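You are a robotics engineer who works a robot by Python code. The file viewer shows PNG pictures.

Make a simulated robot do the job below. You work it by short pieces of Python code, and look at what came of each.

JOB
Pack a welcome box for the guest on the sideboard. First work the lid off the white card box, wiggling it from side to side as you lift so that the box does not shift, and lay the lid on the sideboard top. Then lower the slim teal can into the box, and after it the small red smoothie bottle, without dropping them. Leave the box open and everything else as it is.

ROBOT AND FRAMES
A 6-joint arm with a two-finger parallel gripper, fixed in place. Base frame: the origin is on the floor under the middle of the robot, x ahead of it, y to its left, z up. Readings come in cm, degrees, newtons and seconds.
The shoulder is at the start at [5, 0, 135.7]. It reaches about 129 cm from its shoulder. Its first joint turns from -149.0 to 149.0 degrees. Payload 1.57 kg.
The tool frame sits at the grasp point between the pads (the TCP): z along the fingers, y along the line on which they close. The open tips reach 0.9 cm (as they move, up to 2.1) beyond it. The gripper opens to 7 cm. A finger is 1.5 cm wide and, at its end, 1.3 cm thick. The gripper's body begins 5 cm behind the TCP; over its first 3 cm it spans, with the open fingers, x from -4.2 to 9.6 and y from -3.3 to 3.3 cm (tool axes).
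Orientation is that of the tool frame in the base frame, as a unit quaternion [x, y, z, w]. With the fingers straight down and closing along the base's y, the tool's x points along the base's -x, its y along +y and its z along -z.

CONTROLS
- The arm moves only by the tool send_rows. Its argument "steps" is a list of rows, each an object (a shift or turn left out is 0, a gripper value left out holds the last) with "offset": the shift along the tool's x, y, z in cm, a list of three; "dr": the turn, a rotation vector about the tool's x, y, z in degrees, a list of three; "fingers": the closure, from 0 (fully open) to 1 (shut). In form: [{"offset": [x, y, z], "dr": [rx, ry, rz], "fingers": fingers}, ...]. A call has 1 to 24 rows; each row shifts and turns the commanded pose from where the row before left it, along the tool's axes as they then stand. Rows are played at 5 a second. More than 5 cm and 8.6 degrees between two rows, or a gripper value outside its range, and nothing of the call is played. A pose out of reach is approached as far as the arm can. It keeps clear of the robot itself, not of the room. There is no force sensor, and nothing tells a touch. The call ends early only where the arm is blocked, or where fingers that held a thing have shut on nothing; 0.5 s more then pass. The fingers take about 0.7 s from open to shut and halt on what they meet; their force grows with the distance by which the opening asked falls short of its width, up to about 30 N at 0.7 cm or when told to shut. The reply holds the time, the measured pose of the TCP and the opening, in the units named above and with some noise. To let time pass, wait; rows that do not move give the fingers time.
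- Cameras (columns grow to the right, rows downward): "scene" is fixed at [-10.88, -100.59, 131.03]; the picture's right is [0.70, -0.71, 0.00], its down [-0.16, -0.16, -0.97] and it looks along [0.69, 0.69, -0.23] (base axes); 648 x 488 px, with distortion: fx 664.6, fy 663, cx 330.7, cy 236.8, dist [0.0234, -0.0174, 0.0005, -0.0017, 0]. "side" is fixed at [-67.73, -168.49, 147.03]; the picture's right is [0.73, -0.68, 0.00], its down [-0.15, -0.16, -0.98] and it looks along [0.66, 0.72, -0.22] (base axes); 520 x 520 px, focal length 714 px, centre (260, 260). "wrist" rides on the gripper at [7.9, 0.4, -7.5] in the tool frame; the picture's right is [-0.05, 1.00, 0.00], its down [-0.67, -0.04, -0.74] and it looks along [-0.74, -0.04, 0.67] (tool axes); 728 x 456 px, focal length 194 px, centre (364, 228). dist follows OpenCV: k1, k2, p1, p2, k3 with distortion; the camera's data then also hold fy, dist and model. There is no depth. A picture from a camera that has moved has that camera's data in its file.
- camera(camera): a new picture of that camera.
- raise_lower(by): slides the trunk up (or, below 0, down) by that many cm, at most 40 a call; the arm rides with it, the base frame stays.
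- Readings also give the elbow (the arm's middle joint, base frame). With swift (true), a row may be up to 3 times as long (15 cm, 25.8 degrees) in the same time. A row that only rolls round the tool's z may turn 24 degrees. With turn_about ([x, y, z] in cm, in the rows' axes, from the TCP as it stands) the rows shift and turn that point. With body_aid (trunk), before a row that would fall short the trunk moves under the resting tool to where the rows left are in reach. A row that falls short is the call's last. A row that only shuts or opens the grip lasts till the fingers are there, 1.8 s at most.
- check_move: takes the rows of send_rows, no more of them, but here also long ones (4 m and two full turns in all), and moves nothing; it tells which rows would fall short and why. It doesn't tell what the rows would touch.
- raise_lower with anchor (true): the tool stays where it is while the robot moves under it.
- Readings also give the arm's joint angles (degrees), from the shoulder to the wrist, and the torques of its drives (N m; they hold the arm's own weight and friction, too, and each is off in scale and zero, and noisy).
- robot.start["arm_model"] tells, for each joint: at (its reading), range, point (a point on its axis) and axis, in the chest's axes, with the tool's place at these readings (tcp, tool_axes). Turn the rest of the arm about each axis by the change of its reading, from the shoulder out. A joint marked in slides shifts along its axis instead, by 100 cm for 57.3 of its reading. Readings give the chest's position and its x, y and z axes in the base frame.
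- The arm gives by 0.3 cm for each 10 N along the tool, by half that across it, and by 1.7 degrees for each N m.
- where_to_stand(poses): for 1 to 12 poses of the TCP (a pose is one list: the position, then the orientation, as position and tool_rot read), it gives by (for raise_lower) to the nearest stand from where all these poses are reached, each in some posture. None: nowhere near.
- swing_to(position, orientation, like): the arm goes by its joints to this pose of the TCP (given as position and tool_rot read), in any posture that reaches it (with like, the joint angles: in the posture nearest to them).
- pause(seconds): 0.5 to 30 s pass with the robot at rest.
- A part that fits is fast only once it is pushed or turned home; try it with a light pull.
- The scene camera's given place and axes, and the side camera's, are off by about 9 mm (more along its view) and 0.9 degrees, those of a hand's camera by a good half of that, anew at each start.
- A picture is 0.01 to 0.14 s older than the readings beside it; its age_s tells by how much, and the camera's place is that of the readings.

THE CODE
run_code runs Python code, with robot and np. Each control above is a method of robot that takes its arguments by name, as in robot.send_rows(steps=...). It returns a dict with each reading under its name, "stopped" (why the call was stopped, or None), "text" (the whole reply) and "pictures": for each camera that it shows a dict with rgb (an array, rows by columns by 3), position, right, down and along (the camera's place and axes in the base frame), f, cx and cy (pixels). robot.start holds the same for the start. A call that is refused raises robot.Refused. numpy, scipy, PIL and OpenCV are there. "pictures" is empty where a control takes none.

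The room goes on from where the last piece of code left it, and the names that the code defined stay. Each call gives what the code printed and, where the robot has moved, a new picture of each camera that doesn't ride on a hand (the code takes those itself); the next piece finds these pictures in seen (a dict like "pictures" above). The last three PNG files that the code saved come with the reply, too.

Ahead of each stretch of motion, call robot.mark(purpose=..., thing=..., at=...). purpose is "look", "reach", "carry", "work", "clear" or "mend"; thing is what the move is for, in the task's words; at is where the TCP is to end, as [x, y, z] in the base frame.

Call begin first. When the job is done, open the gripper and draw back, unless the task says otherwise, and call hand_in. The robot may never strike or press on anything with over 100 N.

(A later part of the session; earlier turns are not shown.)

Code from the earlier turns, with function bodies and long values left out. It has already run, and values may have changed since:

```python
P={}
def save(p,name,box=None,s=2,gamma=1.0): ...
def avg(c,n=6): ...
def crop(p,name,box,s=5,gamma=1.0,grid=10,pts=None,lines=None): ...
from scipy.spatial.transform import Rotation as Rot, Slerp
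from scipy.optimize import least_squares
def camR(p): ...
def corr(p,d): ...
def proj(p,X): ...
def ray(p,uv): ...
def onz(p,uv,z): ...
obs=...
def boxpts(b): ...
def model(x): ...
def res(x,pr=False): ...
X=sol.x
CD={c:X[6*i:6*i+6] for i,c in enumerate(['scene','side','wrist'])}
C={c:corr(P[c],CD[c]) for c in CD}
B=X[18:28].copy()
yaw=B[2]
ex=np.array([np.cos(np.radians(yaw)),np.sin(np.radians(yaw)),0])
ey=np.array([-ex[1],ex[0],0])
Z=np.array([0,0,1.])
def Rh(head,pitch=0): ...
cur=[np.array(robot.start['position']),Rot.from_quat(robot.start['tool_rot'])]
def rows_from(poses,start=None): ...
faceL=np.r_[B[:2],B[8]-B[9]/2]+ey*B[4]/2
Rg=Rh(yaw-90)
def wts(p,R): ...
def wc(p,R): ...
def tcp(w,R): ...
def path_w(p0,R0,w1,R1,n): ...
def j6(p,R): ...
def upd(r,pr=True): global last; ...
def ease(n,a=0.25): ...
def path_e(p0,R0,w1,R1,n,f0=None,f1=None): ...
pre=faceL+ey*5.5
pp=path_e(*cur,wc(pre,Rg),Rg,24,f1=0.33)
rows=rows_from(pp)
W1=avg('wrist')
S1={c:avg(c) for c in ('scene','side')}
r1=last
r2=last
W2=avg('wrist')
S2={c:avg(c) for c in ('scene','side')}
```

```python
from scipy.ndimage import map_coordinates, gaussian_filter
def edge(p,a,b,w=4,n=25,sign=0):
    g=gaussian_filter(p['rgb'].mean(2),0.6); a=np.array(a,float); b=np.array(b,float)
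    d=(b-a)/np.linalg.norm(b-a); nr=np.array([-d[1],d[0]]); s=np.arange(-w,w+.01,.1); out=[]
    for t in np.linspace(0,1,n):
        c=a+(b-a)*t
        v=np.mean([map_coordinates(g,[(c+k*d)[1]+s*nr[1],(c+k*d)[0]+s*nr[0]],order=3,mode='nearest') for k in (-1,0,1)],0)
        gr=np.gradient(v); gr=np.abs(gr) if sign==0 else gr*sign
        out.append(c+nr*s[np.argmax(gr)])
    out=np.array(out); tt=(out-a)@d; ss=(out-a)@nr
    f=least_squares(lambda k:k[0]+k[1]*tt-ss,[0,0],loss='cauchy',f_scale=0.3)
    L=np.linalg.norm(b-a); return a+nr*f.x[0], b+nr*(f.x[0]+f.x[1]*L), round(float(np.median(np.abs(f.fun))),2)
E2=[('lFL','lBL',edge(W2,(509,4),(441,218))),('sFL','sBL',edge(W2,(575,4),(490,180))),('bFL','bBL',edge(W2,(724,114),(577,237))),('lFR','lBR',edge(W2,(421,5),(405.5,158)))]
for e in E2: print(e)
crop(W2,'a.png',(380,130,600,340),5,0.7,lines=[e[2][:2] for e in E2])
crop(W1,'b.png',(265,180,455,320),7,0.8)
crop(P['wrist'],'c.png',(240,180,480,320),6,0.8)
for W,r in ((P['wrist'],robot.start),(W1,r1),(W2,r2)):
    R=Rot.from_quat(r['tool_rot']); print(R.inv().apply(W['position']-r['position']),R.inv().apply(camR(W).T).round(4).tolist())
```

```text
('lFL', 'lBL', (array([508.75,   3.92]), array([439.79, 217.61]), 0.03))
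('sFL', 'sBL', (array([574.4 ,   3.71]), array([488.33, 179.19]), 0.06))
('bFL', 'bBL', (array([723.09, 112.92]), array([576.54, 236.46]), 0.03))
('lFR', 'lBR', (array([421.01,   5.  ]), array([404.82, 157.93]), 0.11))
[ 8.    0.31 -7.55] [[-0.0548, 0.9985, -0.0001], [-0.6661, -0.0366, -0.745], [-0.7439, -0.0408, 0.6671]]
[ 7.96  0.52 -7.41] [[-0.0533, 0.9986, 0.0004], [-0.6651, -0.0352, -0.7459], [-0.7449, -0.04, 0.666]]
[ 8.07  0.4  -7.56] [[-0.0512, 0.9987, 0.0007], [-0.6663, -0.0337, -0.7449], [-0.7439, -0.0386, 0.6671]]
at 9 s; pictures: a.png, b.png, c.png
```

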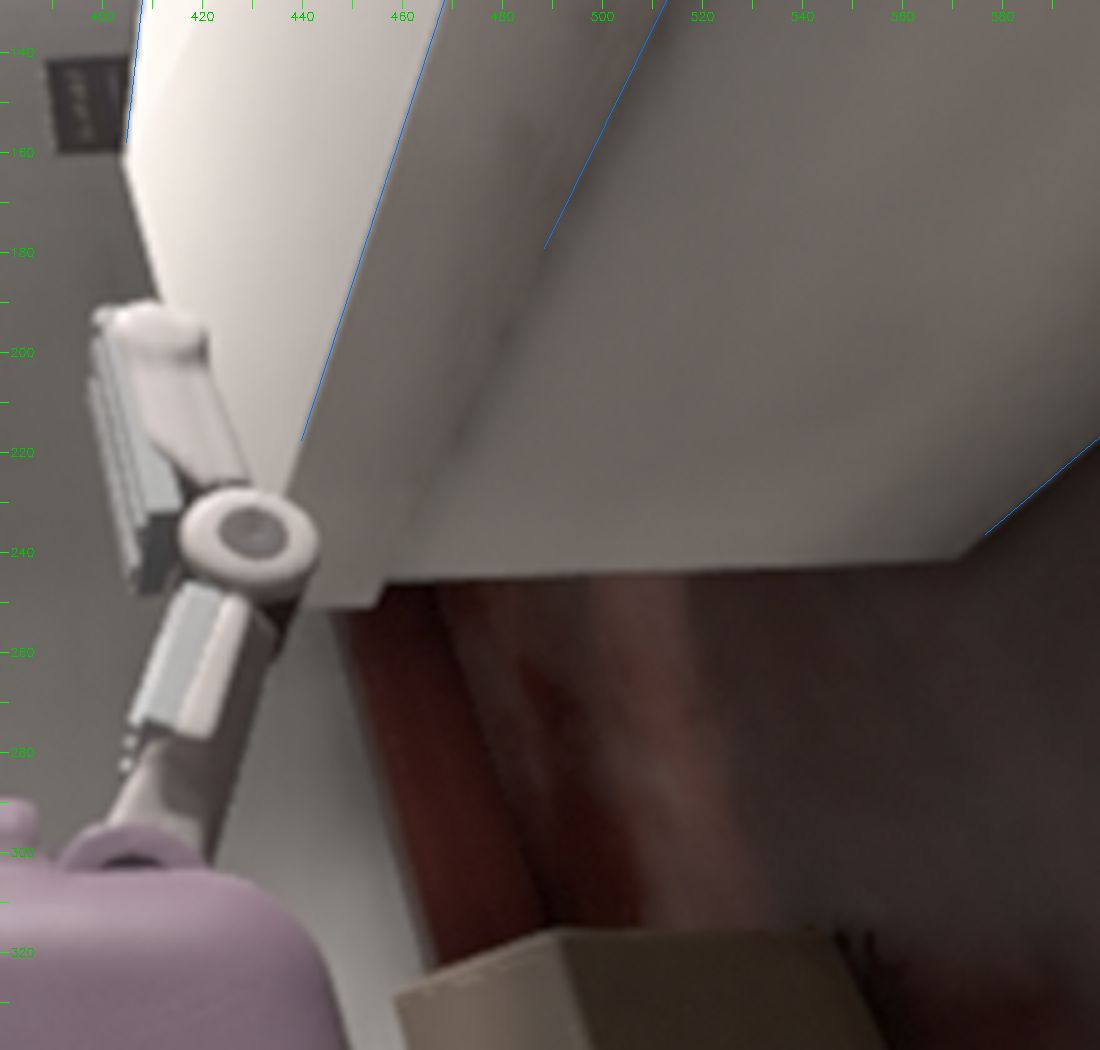

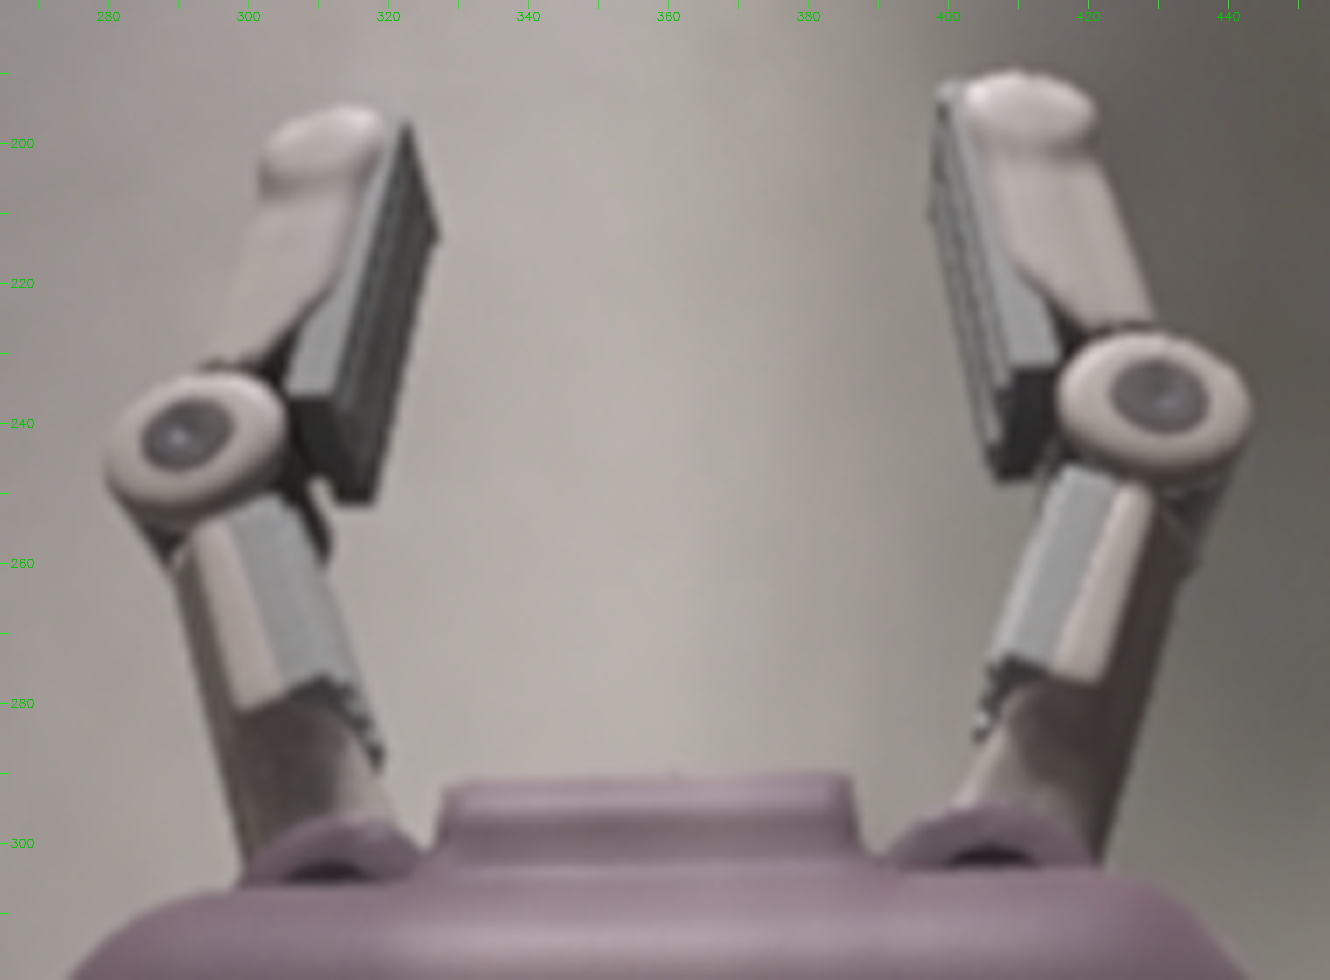

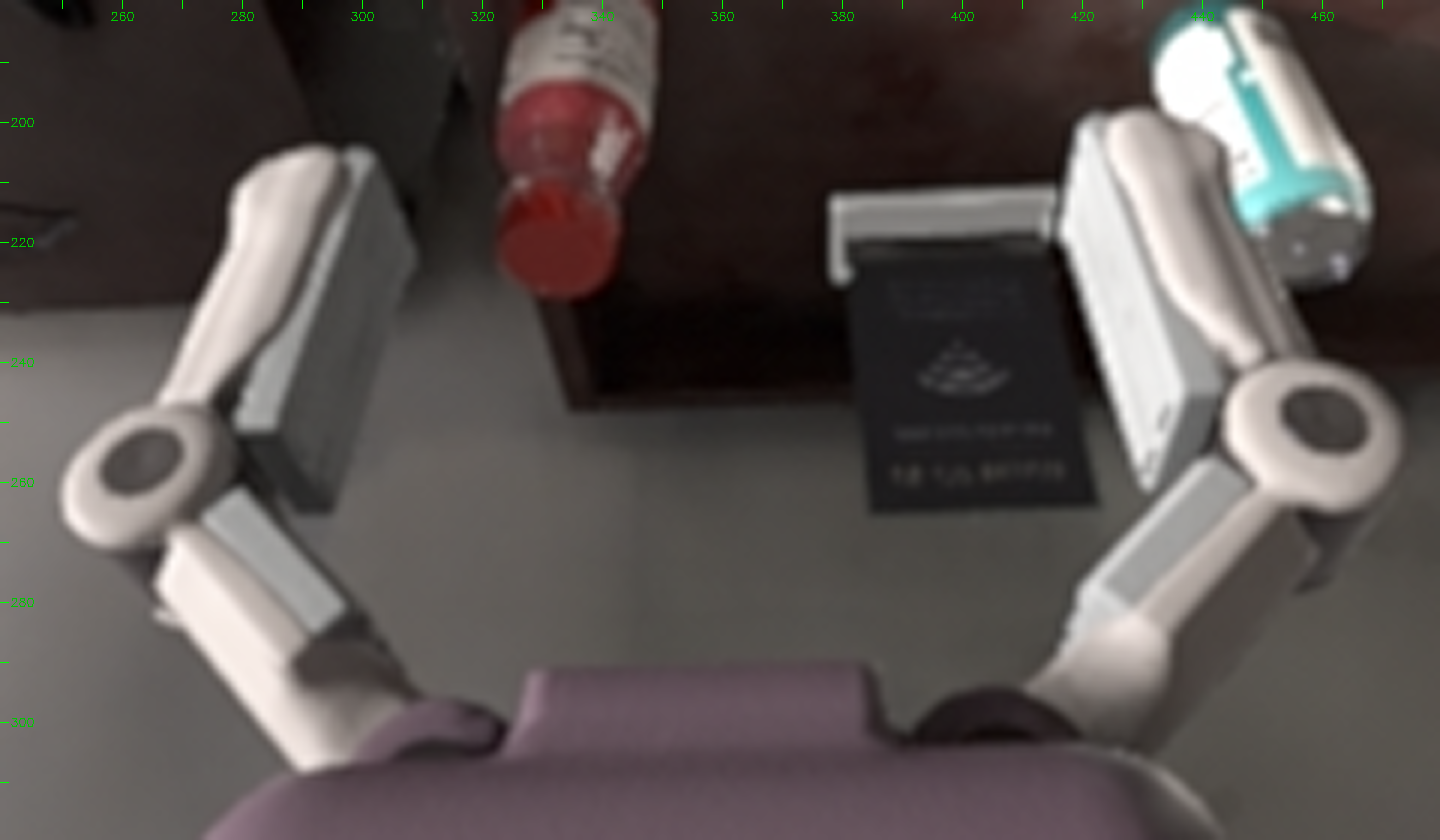

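```python
def avg(c,n=8):
    ps=[robot.camera(camera=c)["pictures"][c] for i in range(n)]
    p=dict(ps[-1])
    for k in ('rgb','position','right','down','along'): p[k]=np.mean([np.array(q[k],float) for q in ps],0)
    p['psd']=np.std([q['position'] for q in ps],0)
    return p
W2=avg('wrist',12); print(W2['position'],W2['psd'])
WT=dict(position=np.array([7.94,0.4,-7.5]),right=np.array([-.053,.9986,0]),down=np.array([-.6661,-.0353,-.745]),along=np.array([-.744,-.0395,.667]),f=193.8,cx=364.,cy=228.)
views={'w0':P['wrist'],'w1':W1,'w2':W2}
wobs={'w0':dict(obs['wrist']),'w1':dict(lBR=(565.4,153),lBL=(693.2,241.8),sBL=(723.6,241),can=(547.6,123),cap=(497.4,65.2),sgR=(482.2,135.8),sgL=(493.2,154.4),rB=(490,130.8)),
 'w2':dict(sBL=(454.6,251),bBL=(571.2,241.4),lBR=(404.2,161.6),sgR=(388.8,141.2),sgL=(390.8,160.4))}
wl={'w2':E2+[('bBL','uBL',edge(W2,(460,246),(565,241.6)))]}
pad=[(6.97,-1,1,0,(301.6,204.9)),(6.97,-1,-1,0,(309.1,222.9)),(6.97,-1,1,1,(285.3,251.3)),(6.97,-1,-1,1,(295.1,265.3)),(6.97,1,1,0,(419.9,199.3)),(6.97,1,-1,0,(416.3,218.3)),(6.97,1,1,1,(437.3,245.8)),(6.97,1,-1,1,(430.6,261.4)),
(4.67,-1,1,0,(322.7,196.4)),(4.67,-1,-1,0,(327.6,213.6)),(4.67,-1,1,1,(312.7,236.3)),(4.67,-1,-1,1,(318.1,251.6)),(4.67,1,1,0,(398.4,191.7)),(4.67,1,-1,0,(397,209.6)),(4.67,1,1,1,(408.1,232.1)),(4.67,1,-1,1,(406.3,248.4))]
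def lineres(p,A,Bp,uvs):
    n=np.cross(A-p['position'],Bp-p['position']); nc=camR(p).T@n; nc/=np.linalg.norm(nc[:2])
    return [nc@np.array([uv[0]+.5-p['cx'],uv[1]+.5-p['cy'],p['f']]) for uv in uvs]
def res2(x,pr=False):
    D=model(x); r=[]
    for n in ('FL','FR','BL','BR'): D['u'+n]=D['b'+n]+Z*16
    for i,c in enumerate(['scene','side']):
        d=x[6*i:6*i+6]; p=corr(P[c],d); r+=list(d/(np.array([.5,.5,.8,.55,.55,.55])))
        for n,uv in obs[c].items():
            e=proj(p,D[n])-uv; r+=list(e/0.5)
            if pr and np.abs(e).max()>.8: print(c,n,e)
    d=x[12:18]; r+=list(d/(.55*np.array([.5,.5,.8,.55,.55,.55])))
    e7,e4,pl,pw=x[49:53]; r+=[(e7-.9)/.05,(pw-.75)/.04]
    p=corr(WT,d)
    for o,sy,sx,b,uv in pad:
        e=proj(p,[sx*pw,sy*o/2,(e7 if o>6 else e4)-b*pl])-uv; r+=list(e/.6)
        if pr and np.abs(e).max()>.8: print('pad',o,sy,sx,b,e)
    for i,v in enumerate(views):
        dv=x[53+6*i:59+6*i]; r+=list(dv/np.array([.06,.06,.06,.1,.1,.1])); p=corr(views[v],d+dv)
        for n,uv in wobs.get(v,{}).items():
            e=proj(p,D[n])-uv; r+=list(e/0.5)
            if pr and np.abs(e).max()>.8: print(v,n,e)
        for a,b,ed in wl.get(v,[]):
            e=np.array(lineres(p,D[a],D[b],ed[:2])); r+=list(e/.3)
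            if pr: print(v,a,b,e)
    return np.array(r)
def solve():
    global X2,CD,C,B,yaw,ex,ey,faceL
    x0=np.r_[X,0.9,1.7,3.4,.75,np.zeros(6*len(views))]
    sol=least_squares(res2,x0,loss='soft_l1'); X2=sol.x; res2(X2,True)
    sd=np.sqrt(np.diag(np.linalg.inv(sol.jac.T@sol.jac)))
    print(X2[:18].reshape(3,6)); print(X2[18:28]); print(sd[18:28]); print(X2[49:53],X2[53:])
    D=model(X2); print({k:D[k].round(2).tolist() for k in ('can','cap','tFR','tFL','rF','rB','lFL','lBL')})
    CD={c:X2[6*i:6*i+6] for i,c in enumerate(['scene','side','wrist'])}; C={c:corr(P[c],CD[c]) for c in CD}
    B=X2[18:28].copy(); yaw=B[2]; ex=np.array([np.cos(np.radians(yaw)),np.sin(np.radians(yaw)),0]); ey=np.array([-ex[1],ex[0],0])
    faceL=np.r_[B[:2],B[8]-B[9]/2]+ey*B[4]/2; print('faceL',faceL)
solve()
wt=corr(WT,CD['wrist'])
def onx(p,uv,x):
    d=ray(p,uv); return p['position']+d*(x-p['position'][0])/d[0]
for xx in (0.9,1.05,1.2): print(xx,[onx(wt,uv,xx) for uv in [(263.1,256.3),(460.3,249.4),(291.3,241.7),(430.1,236.1),(311,305.3),(406,303)]])
w2=corr(W2,CD['wrist']); print('tissue',onz(w2,(545.6,316),B[7]),onz(w2,(613,455),B[7]))
```

```text
[ 67.03  27.45 105.33] [0. 0. 0.]
scene lFR [0.83 0.09]
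scene sFR [1.12 0.09]
scene rB [ 0.8  -0.02]
pad 6.97 -1 -1 0 [-1.57 -0.57]
pad 6.97 -1 1 1 [ 0.98 -0.6 ]
pad 6.97 -1 -1 1 [0.78 1.1 ]
pad 6.97 1 1 0 [1.44 0.55]
pad 6.97 1 -1 0 [ 1.33 -0.7 ]
pad 6.97 1 1 1 [-1.8 -0.6]
pad 6.97 1 -1 1 [-1.12  0.55]
pad 4.67 -1 1 0 [-0.39 -0.9 ]
pad 4.67 -1 -1 0 [-0.64 -1.11]
pad 4.67 -1 -1 1 [1.66 0.88]
pad 4.67 1 -1 1 [-1.75  1.01]
w0 bFR [ 0.85 -0.21]
w0 sBR [ 0.84 -0.03]
w0 lFR [-0.66 -0.83]
w0 cap [-0.02  1.26]
w0 rB [ 3.09 -0.55]
w1 lBL [ 1.37 -0.09]
w1 can [-0.83  0.31]
w1 rB [1.13 0.01]
w2 lFL lBL [ 0.04 -0.27]
w2 sFL sBL [0.03 0.36]
w2 bFL bBL [0.04 0.19]
w2 lFR lBR [-0.28  0.01]
w2 bBL uBL [-0.32 -0.01]
[[-0.57 -0.09 -0.02 -0.43  0.66  0.02]
 [-0.17 -0.01  1.72  0.17 -0.41  0.16]
 [ 0.2   0.06 -0.2   0.24 -0.19  0.33]]
[78.43  5.19  8.15 22.69 20.72 21.92 19.79 82.17 98.53  2.98]
[0.1  0.07 0.18 0.1  0.07 0.1  0.09 0.09 0.06 0.02]
[0.88 1.71 3.21 0.71] [ 0.02 -0.   -0.02 -0.01  0.05  0.05  0.01 -0.01 -0.   -0.01  0.01 -0.04 -0.02  0.02 -0.03  0.   -0.11 -0.  ]
{'can': [91.84, -14.99, 95.51], 'cap': [89.16, -41.86, 97.14], 'tFR': [68.63, -46.58, 82.17], 'tFL': [68.46, 58.09, 82.17], 'rF': [81.2, -46.53, 87.31], 'rB': [111.05, -45.03, 87.31], 'lFL': [65.73, 13.84, 98.53], 'lBL': [88.19, 17.05, 98.53]}
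faceL [76.96 15.44 97.04]
0.9 [array([ 0.9 , -4.38, -2.74]), array([ 0.9 ,  4.41, -2.75]), array([ 0.9 , -3.28, -1.95]), array([ 0.9 ,  3.3 , -1.94]), array([ 0.9 , -1.76, -5.  ]), array([ 0.9 ,  1.73, -5.  ])]
1.05 [array([ 1.05, -4.28, -2.84]), array([ 1.05,  4.33, -2.85]), array([ 1.05, -3.2 , -2.07]), array([ 1.05,  3.24, -2.06]), array([ 1.05, -1.71, -5.06]), array([ 1.05,  1.71, -5.06])]
1.2 [array([ 1.2 , -4.17, -2.95]), array([ 1.2 ,  4.25, -2.95]), array([ 1.2 , -3.11, -2.19]), array([ 1.2 ,  3.18, -2.18]), array([ 1.2 , -1.66, -5.12]), array([ 1.2 ,  1.68, -5.12])]
tissue [96.71 23.05 82.17] [96.85 35.74 82.17]
at 9 s; pictures: none, as the robot has not moved
```

```python
upd(robot.raise_lower(by=-8.68)); r3=last
W3=avg('wrist'); print(W3['position'])
D=model(X2); w3=corr(W3,CD['wrist'])
def seg(p,a,b,t0=0,t1=1): return (proj(p,a+(b-a)*t0),proj(p,a+(b-a)*t1))
save(W3,'a.png',None,2,0.7)
crop(W3,'b.png',(270,100,470,290),6,0.8,lines=[seg(w3,D['lFL'],D['lBL']),seg(w3,D['sFL'],D['sBL'])])
```

```text
t 10.6 stop None p [76.06 21.16 96.99] z [0.14, -0.99, 0.002] x [-0.99, -0.14, -0.001] open 4.67 q [-30.1, 0.0, 8.9, 8.9, -90.2, -112.0, -0.1] tau [-0.58, 0.08, 0.26, 0.16, -1.19, 0.01, -0.03] chest 96.98
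[67.01 27.38 96.75]
at 11 s; pictures: scene, side, a.png, b.png
```

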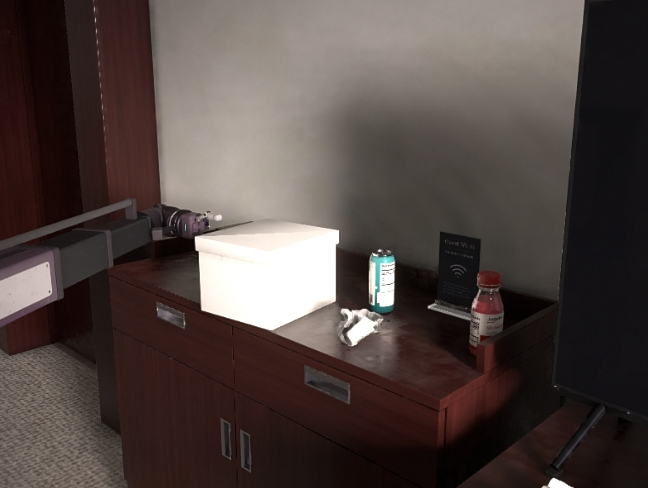

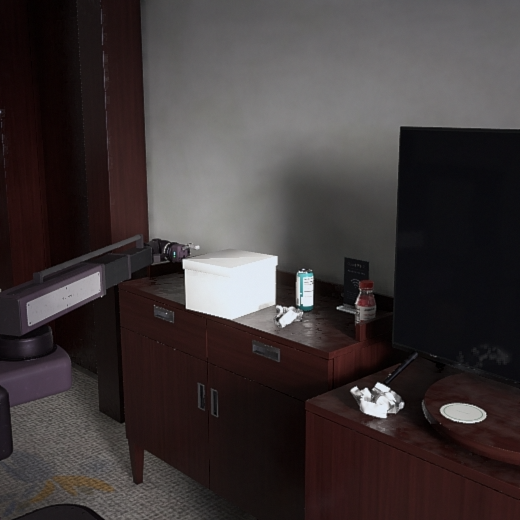

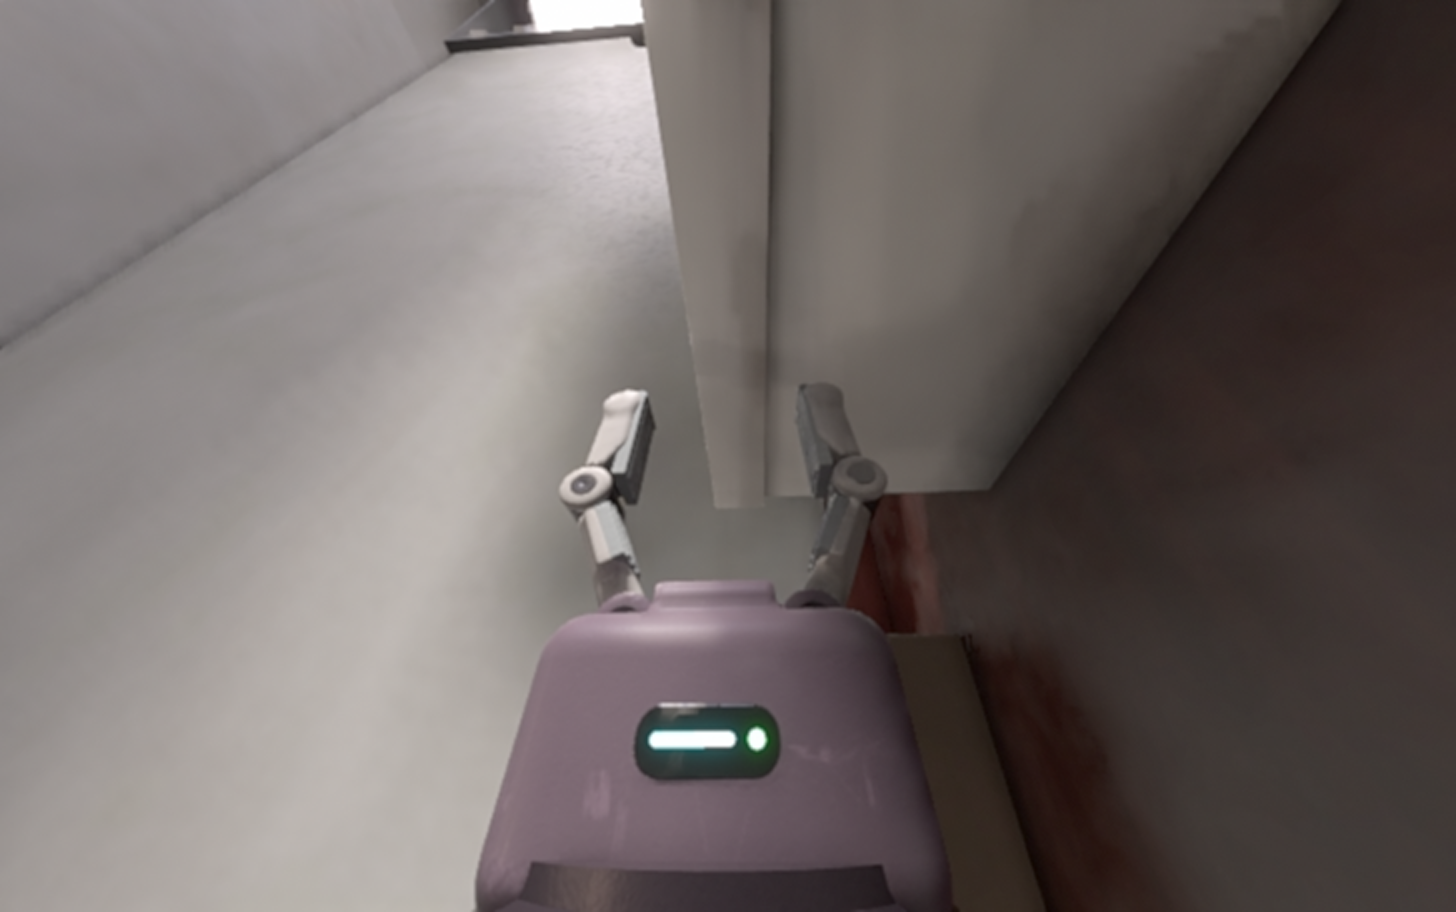

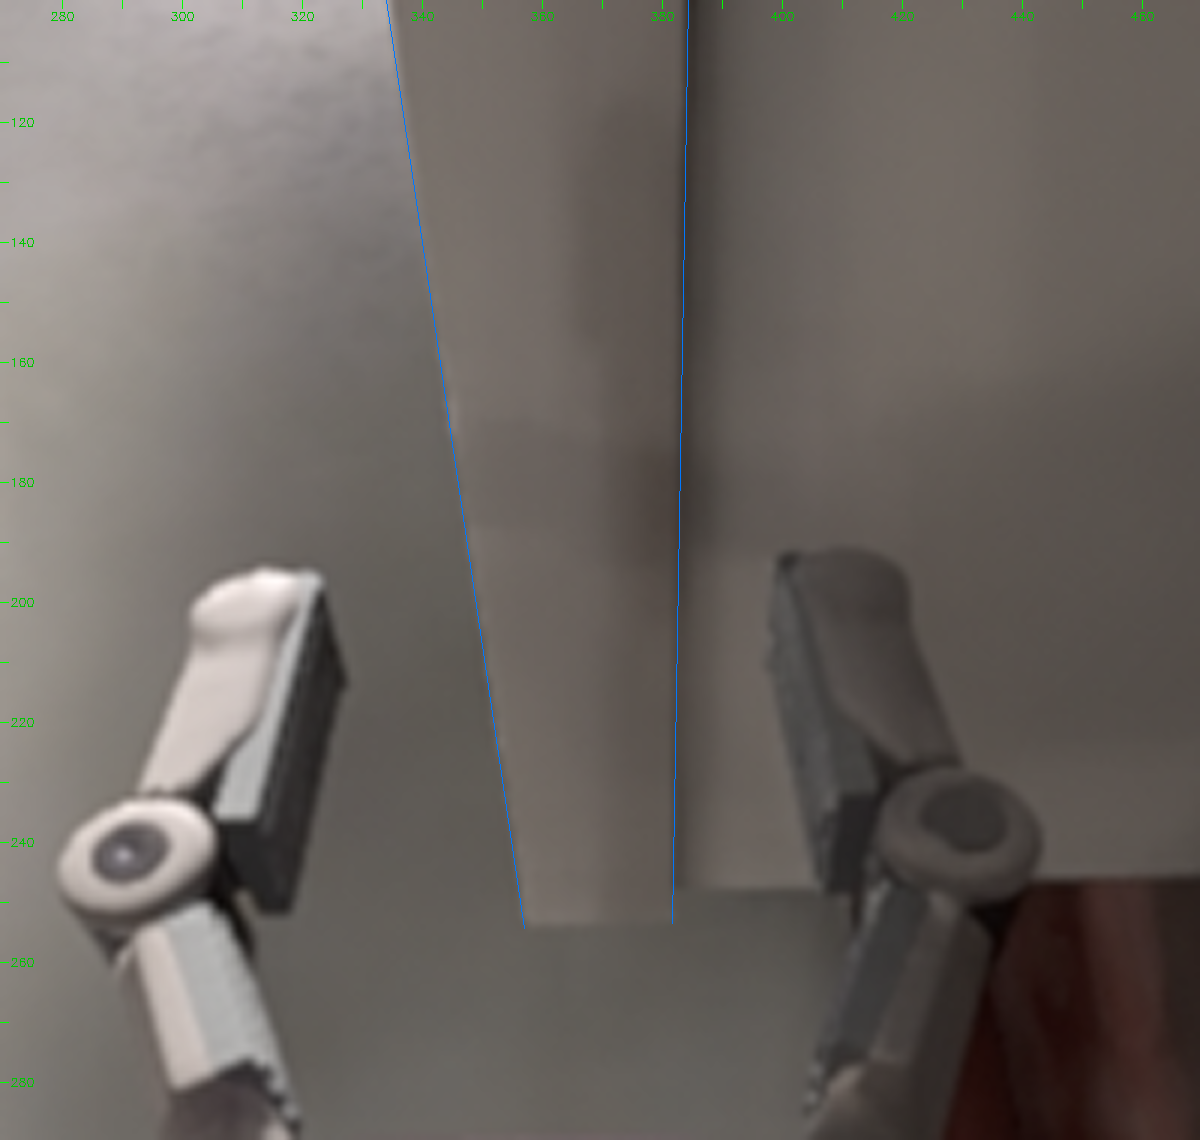

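```python
views['w3']=W3
wobs['w3']=dict(lBL=(357,253.9),sBL=(381.6,253),bBL=(495,244))
wl['w3']=[('lFL','lBL',edge(W3,(324.5,28),(341,145))),('sFL','sBL',edge(W3,(385,5),(382,240),w=2.5,sign=1)),('bFL','bBL',edge(W3,(667,5),(500,238))),('bBL','uBL',edge(W3,(447,246),(490,244.5)))]
print(wl['w3']); solve()
w3=corr(W3,CD['wrist']+X2[71:77]); wt=corr(WT,CD['wrist'])
Rt=camR(w3)@camR(wt).T; pt=w3['position']-Rt@wt['position']
print('tool by vision',pt,Rt[:,2],'face in tool',Rt.T@(faceL-pt),'by reading',cur[1].inv().apply(faceL-cur[0]))
```

```text
[('lFL', 'lBL', (array([323.7 ,  28.11]), array([341.29, 144.96]), 0.08)), ('sFL', 'sBL', (array([384.94,   5.  ]), array([381.22, 239.99]), 0.13)), ('bFL', 'bBL', (array([666.75,   4.82]), array([498.87, 237.19]), 0.04)), ('bBL', 'uBL', (array([447.  , 246.01]), array([490.  , 244.47]), 0.08))]
scene lFR [0.85 0.15]
scene sFR [1.14 0.09]
pad 6.97 -1 -1 0 [-1.54 -0.57]
pad 6.97 -1 1 1 [ 1.  -0.6]
pad 6.97 -1 -1 1 [0.8  1.11]
pad 6.97 1 1 0 [1.4  0.53]
pad 6.97 1 -1 0 [ 1.3  -0.72]
pad 6.97 1 1 1 [-1.82 -0.61]
pad 6.97 1 -1 1 [-1.13  0.55]
pad 4.67 -1 1 0 [-0.37 -0.9 ]
pad 4.67 -1 -1 0 [-0.62 -1.11]
pad 4.67 -1 -1 1 [1.67 0.9 ]
pad 4.67 1 -1 1 [-1.76  1.02]
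w0 bFR [ 0.83 -0.16]
w0 sBR [0.86 0.01]
w0 lFR [-0.87 -0.88]
w0 cap [-0.04  1.23]
w0 rB [ 3.09 -0.54]
w1 lBL [ 1.43 -0.16]
w1 can [-0.85  0.31]
w1 rB [1.16 0.01]
w2 lBR [0.23 0.81]
w2 lFL lBL [ 0.15 -0.17]
w2 sFL sBL [-0.1   0.34]
w2 bFL bBL [-0.04  0.23]
w2 lFR lBR [-0.19  0.08]
w2 bBL uBL [-0.3   0.03]
w3 bBL [-0.97  0.21]
w3 lFL lBL [-0.04 -0.36]
w3 sFL sBL [0.07 0.3 ]
w3 bFL bBL [0.09 0.18]
w3 bBL uBL [-0.19 -0.12]
[[-0.57 -0.1   0.03 -0.43  0.66  0.02]
 [-0.18 -0.02  1.81  0.17 -0.4   0.15]
 [ 0.2   0.07 -0.21  0.27 -0.2   0.34]]
[78.43  5.17  8.17 22.69 20.71 21.93 19.78 82.2  98.53  2.97]
[0.09 0.07 0.17 0.09 0.07 0.09 0.08 0.07 0.05 0.02]
[0.87 1.71 3.22 0.71] [ 0.01  0.   -0.02 -0.02  0.05  0.04  0.01 -0.02  0.   -0.01  0.   -0.06 -0.01 -0.01  0.02 -0.02 -0.11 -0.02 -0.    0.04 -0.09  0.04  0.01  0.03]
{'can': [91.82, -15.01, 95.52], 'cap': [89.13, -41.87, 97.16], 'tFR': [68.61, -46.59, 82.2], 'tFL': [68.43, 57.99, 82.2], 'rF': [81.18, -46.54, 87.33], 'rB': [111.01, -45.04, 87.33], 'lFL': [65.72, 13.8, 98.53], 'lBL': [88.19, 17.03, 98.53]}
faceL [76.96 15.42 97.04]
tool by vision [75.87 21.15 97.17] [ 0.14 -0.99  0.  ] face in tool [-0.28  0.15  5.83] by reading [-0.09 -0.04  5.81]
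at 11 s; pictures: none, as the robot has not moved
```

```python
def line_rows(v,n,f=None):
    t=np.diff(np.r_[0,ease(n,0.4)]); rows=[dict(offset=[float(a) for a in np.array(v)*k]) for k in t]
    if f is not None:
        for r in rows: r['fingers']=f
    return rows
rows=line_rows([0,0,4.2],6,0.455); print(robot.check_move(steps=rows)['text'])
robot.mark(purpose='reach',thing='lid of the white card box',at=[float(v) for v in faceL+ey*1.6])
upd(robot.send_rows(steps=rows)); r4=last
W4=avg('wrist'); w4=corr(W4,CD['wrist']); D=model(X2)
print(cur[1].inv().apply(faceL-cur[0]))
crop(W4,'b.png',(290,150,440,290),8,0.7,lines=[seg(w4,D['lFL'],D['lBL']),seg(w4,D['sFL'],D['sBL'])])
save(W4,'a.png',None,2,0.7)
```

```text
every row is in reach
t 12.1 stop None p [76.65 16.98 97.  ] z [0.14, -0.99, 0.002] x [-0.99, -0.14, -0.001] open 3.78 q [-27.2, 0.0, 8.5, 8.5, -90.2, -109.1, -0.1] tau [0.11, 0.1, -0.07, -0.24, -1.17, 0.03, -0.02] chest 96.98
[-0.08 -0.04  1.59]
at 12 s; pictures: scene, side, b.png, a.png
```

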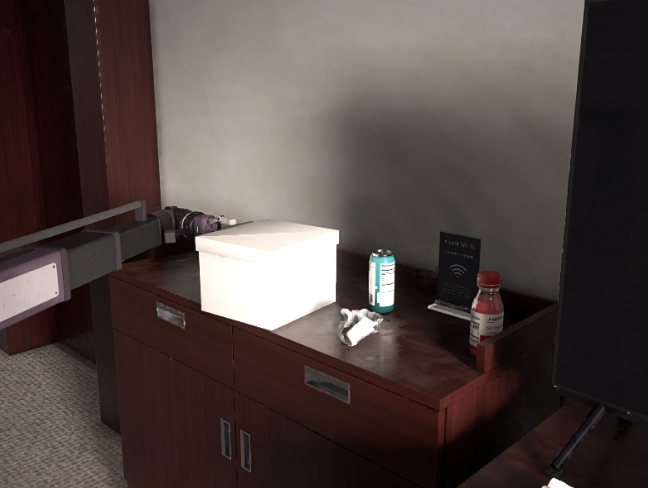

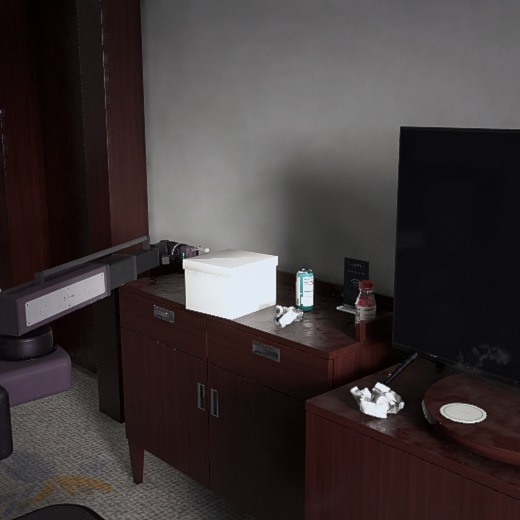

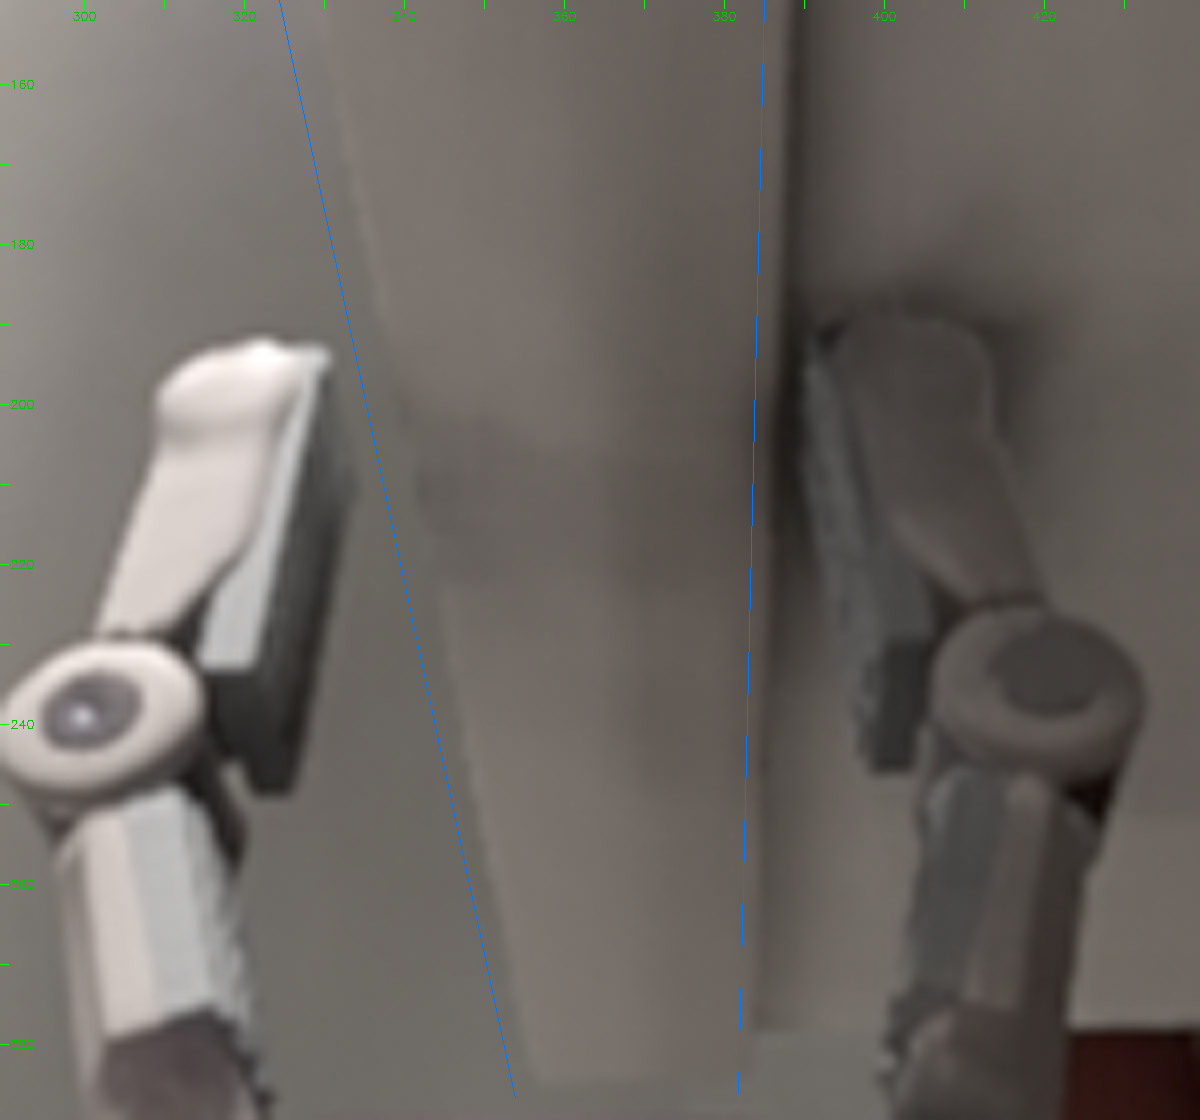

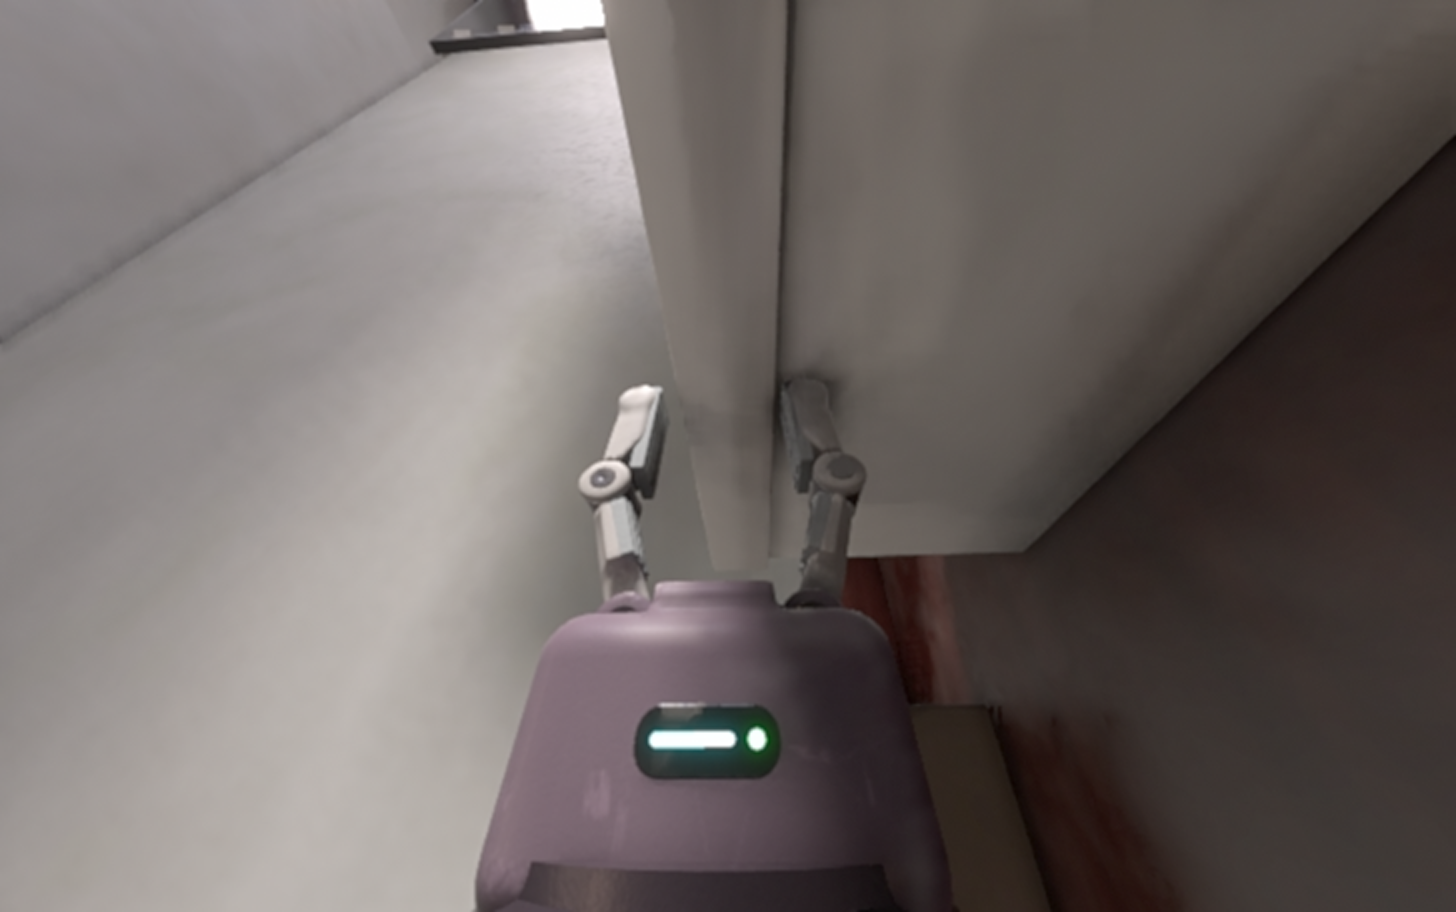

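```python
E4=[('lFL','lBL',edge(W4,(306,30),(328,145))),('sFL','sBL',edge(W4,(393.5,5),(383.5,270),w=2.5,sign=1)),('bFL','bBL',edge(W4,(724,72),(516,271))),('bBL','uBL',edge(W4,(426,278),(508,275.3)))]
pts4=dict(lBL=(356.5,284.6),sBL=(383.2,284.2))
print(E4, W4['position'])
def fit_tool(E,pts,p0,R0,D,sr=0.3):
    def f(x):
        R=R0*Rot.from_rotvec(np.radians(x[3:])); p=p0+x[:3]; T=lambda n:R.inv().apply(D[n]-p); r=list(x[3:]/sr)+list(x[:3]/3)
        for a,b,e in E: r+=list(np.array(lineres(wt,T(a),T(b),e[:2]))/.3)
        for n,uv in pts.items(): r+=list((proj(wt,T(n))-uv)/.5)
        return np.array(r)
    s=least_squares(f,np.zeros(6)); return p0+s.x[:3],R0*Rot.from_rotvec(np.radians(s.x[3:])),s
for n in ('FL','FR','BL','BR'): D['u'+n]=D['b'+n]+Z*16
p,R,s=fit_tool(E4,pts4,*cur,D); print(p,s.x,s.fun,R.inv().apply(faceL-p))
print([onx(wt,uv,.71) for uv in [(330.6,193.8),(390.3,190.8)]],[onx(wt,uv,.9) for uv in [(300.8,238.3),(420.3,234)]])
S4={c:avg(c) for c in ('scene','side')}
def boxedges(p):
    return [edge(p,(205,311.2),(266,328.6),w=5),edge(p,(276,327.8),(305,314.5),w=5),edge(p,(199.3,268),(200.8,305),w=5),edge(p,(335.4,260),(335.4,294),w=5)]
BE0=boxedges(P['scene'])
def boxshift(p):
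    return [np.r_[a[0]-b[0],a[1]-b[1]].round(2).tolist() for a,b in zip(boxedges(p),BE0)]
print(boxshift(S4['scene']))
```

```text
[('lFL', 'lBL', (array([305.58,  30.08]), array([328.8 , 144.85]), 0.08)), ('sFL', 'sBL', (array([393.05,   4.98]), array([383.91, 270.02]), 0.11)), ('bFL', 'bBL', (array([722.78,  70.73]), array([515.86, 270.86]), 0.06)), ('bBL', 'uBL', (array([426.  , 277.97]), array([508.  , 275.38]), 0.1))] [67.68 23.23 96.54]
[76.32 17.15 97.15] [-0.33  0.17  0.15  0.25 -0.14  0.03] [ 0.84 -0.46  0.08 -0.11  0.06  0.05  0.51 -1.09  0.11  0.5  -0.1  -0.12 -1.14  0.56 -0.53  0.82  0.74  0.31] [-0.39  0.12  1.8 ]
[array([ 0.71, -1.84,  1.84]), array([0.71, 1.82, 1.85])] [array([ 0.9 , -2.86, -1.77]), array([ 0.9 ,  2.88, -1.8 ])]
[[-0.01, 0.03, 0.0, -0.0], [0.12, 0.26, 0.07, 0.16], [0.29, -0.01, 0.16, -0.01], [0.32, 0.0, -0.03, 0.0]]
at 12 s; pictures: none, as the robot has not moved
```

```python
def edgepos(p,a,b,w=4):
    g=p['rgb'][...,1]; a=np.array(a,float); b=np.array(b,float)
    d=(b-a)/np.linalg.norm(b-a); nr=np.array([-d[1],d[0]]); s=np.arange(-w,w+.01,.05)
    v=np.mean([map_coordinates(g,[(a+(b-a)*t)[1]+s*nr[1],(a+(b-a)*t)[0]+s*nr[0]],order=1) for t in np.linspace(0,1,60)],0)
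    m=(v[:10].mean()+v[-10:].mean())/2; i=np.where(np.diff(np.sign(v-m))!=0)[0]
    if len(i)==0: return np.nan
    i=i[0]; return s[i]+.05*(m-v[i])/(v[i+1]-v[i])
EL={'scene':[((205,311.2),(266,328.6)),((276,327.8),(305,314.5)),((200.8,305),(199.3,268)),((335.4,294),(335.4,255)),((338.7,241),(338.7,232)),((195.3,248),(194.8,239))],
 'side':[((188,308.8),(228,318.6)),((235,318),(256,310.7)),((185.6,305),(184.5,274)),((275,299),(275.3,270))]}
def boxstate(S): return np.array([edgepos(S[c],*e) for c in EL for e in EL[c]])
for S in (P,S1,S2,S4): print(boxstate(S)-boxstate(P))
# what 1 cm along -ey would give
def pred(dv):
    out=[]
    for c,names in (('scene',[('bFL','bFR'),('bFR','bBR'),('bFL','uFL'),('bBR','uBR'),('sBR','lBR'),('sFL','lFL')]),('side',[('bFL','bFR'),('bFR','bBR'),('bFL','uFL'),('bBR','uBR')])):
        for (a,b),e in zip(names,EL[c]):
            m=(D[a]+D[b])/2; d=np.subtract(e[1],e[0]); d=d/np.linalg.norm(d); out.append((proj(C[c],m+dv)-proj(C[c],m))@[-d[1],d[0]])
    return np.array(out)
print('-ey',pred(-ey)); print('ex',pred(ex)); print('z',pred(Z))
q=dict(W4); q['rgb']=np.clip(W4['rgb']*2.6,0,255); crop(q,'a.png',(360,170,430,240),14,0.8)
```

```text
[0. 0. 0. 0. 0. 0. 0. 0. 0. 0.]
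[ 0.    0.    0.01  0.   -0.    0.   -0.   -0.    0.01  0.  ]
[ 0.    0.    0.01  0.   -0.    0.   -0.   -0.    0.02  0.  ]
[ 0.02  0.23  0.23  0.25 -0.    0.37  0.02  0.16  0.21  0.31]
-ey [ 0.01  2.47  3.29  3.71  3.76  3.3  -0.    1.32  2.19  2.42]
ex [-2.28  0.    3.55  2.62  2.63  3.62 -1.21  0.    2.23  1.87]
z [-4.37 -4.1  -0.02  0.02  0.02  0.04 -2.95 -2.86  0.03 -0.03]
at 12 s; pictures: a.png
```

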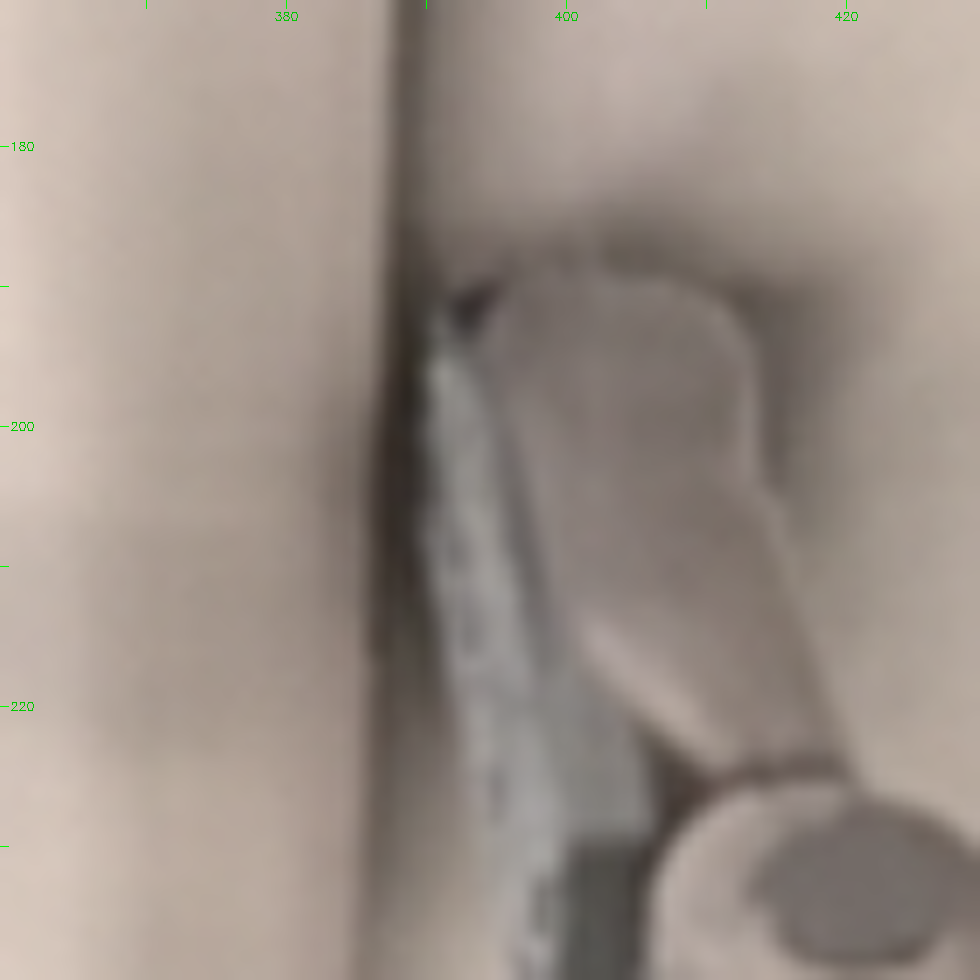

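```python
upd(robot.send_rows(steps=[dict(fingers=0.68)])); r5=last
W5=avg('wrist'); S5={c:avg(c) for c in ('scene','side')}
print(boxstate(S5)-boxstate(P))
q=dict(W5); q['rgb']=np.clip(W5['rgb']*1.6,0,255); crop(q,'a.png',(290,150,440,290),8,0.8)
def lidgrip(W):
    a=edge(W,(305,30),(328,145),w=6); b=edge(W,(391,30),(386,145),w=6,sign=1)
    return np.r_[a[0][0],a[1][0],b[0][0],b[1][0],a[2],b[2]]
print(lidgrip(W4),lidgrip(W5))
```

```text
t 13.2 stop None p [76.64 17.01 97.  ] z [0.14, -0.99, 0.002] x [-0.99, -0.14, -0.001] open 3.01 q [-27.2, 0.0, 8.5, 8.5, -90.2, -109.1, -0.1] tau [-0.2, 0.08, -0.05, -0.14, -1.4, 0.02, -0.02] chest 96.98
[0.01 0.49 0.53 0.75 0.68 0.66 0.01 0.3  0.44 0.31]
[305.56 328.8  392.18 388.25   0.1    0.08] [303.13 326.9  388.62 385.8    0.05   0.06]
at 13 s; pictures: scene, side, a.png
```

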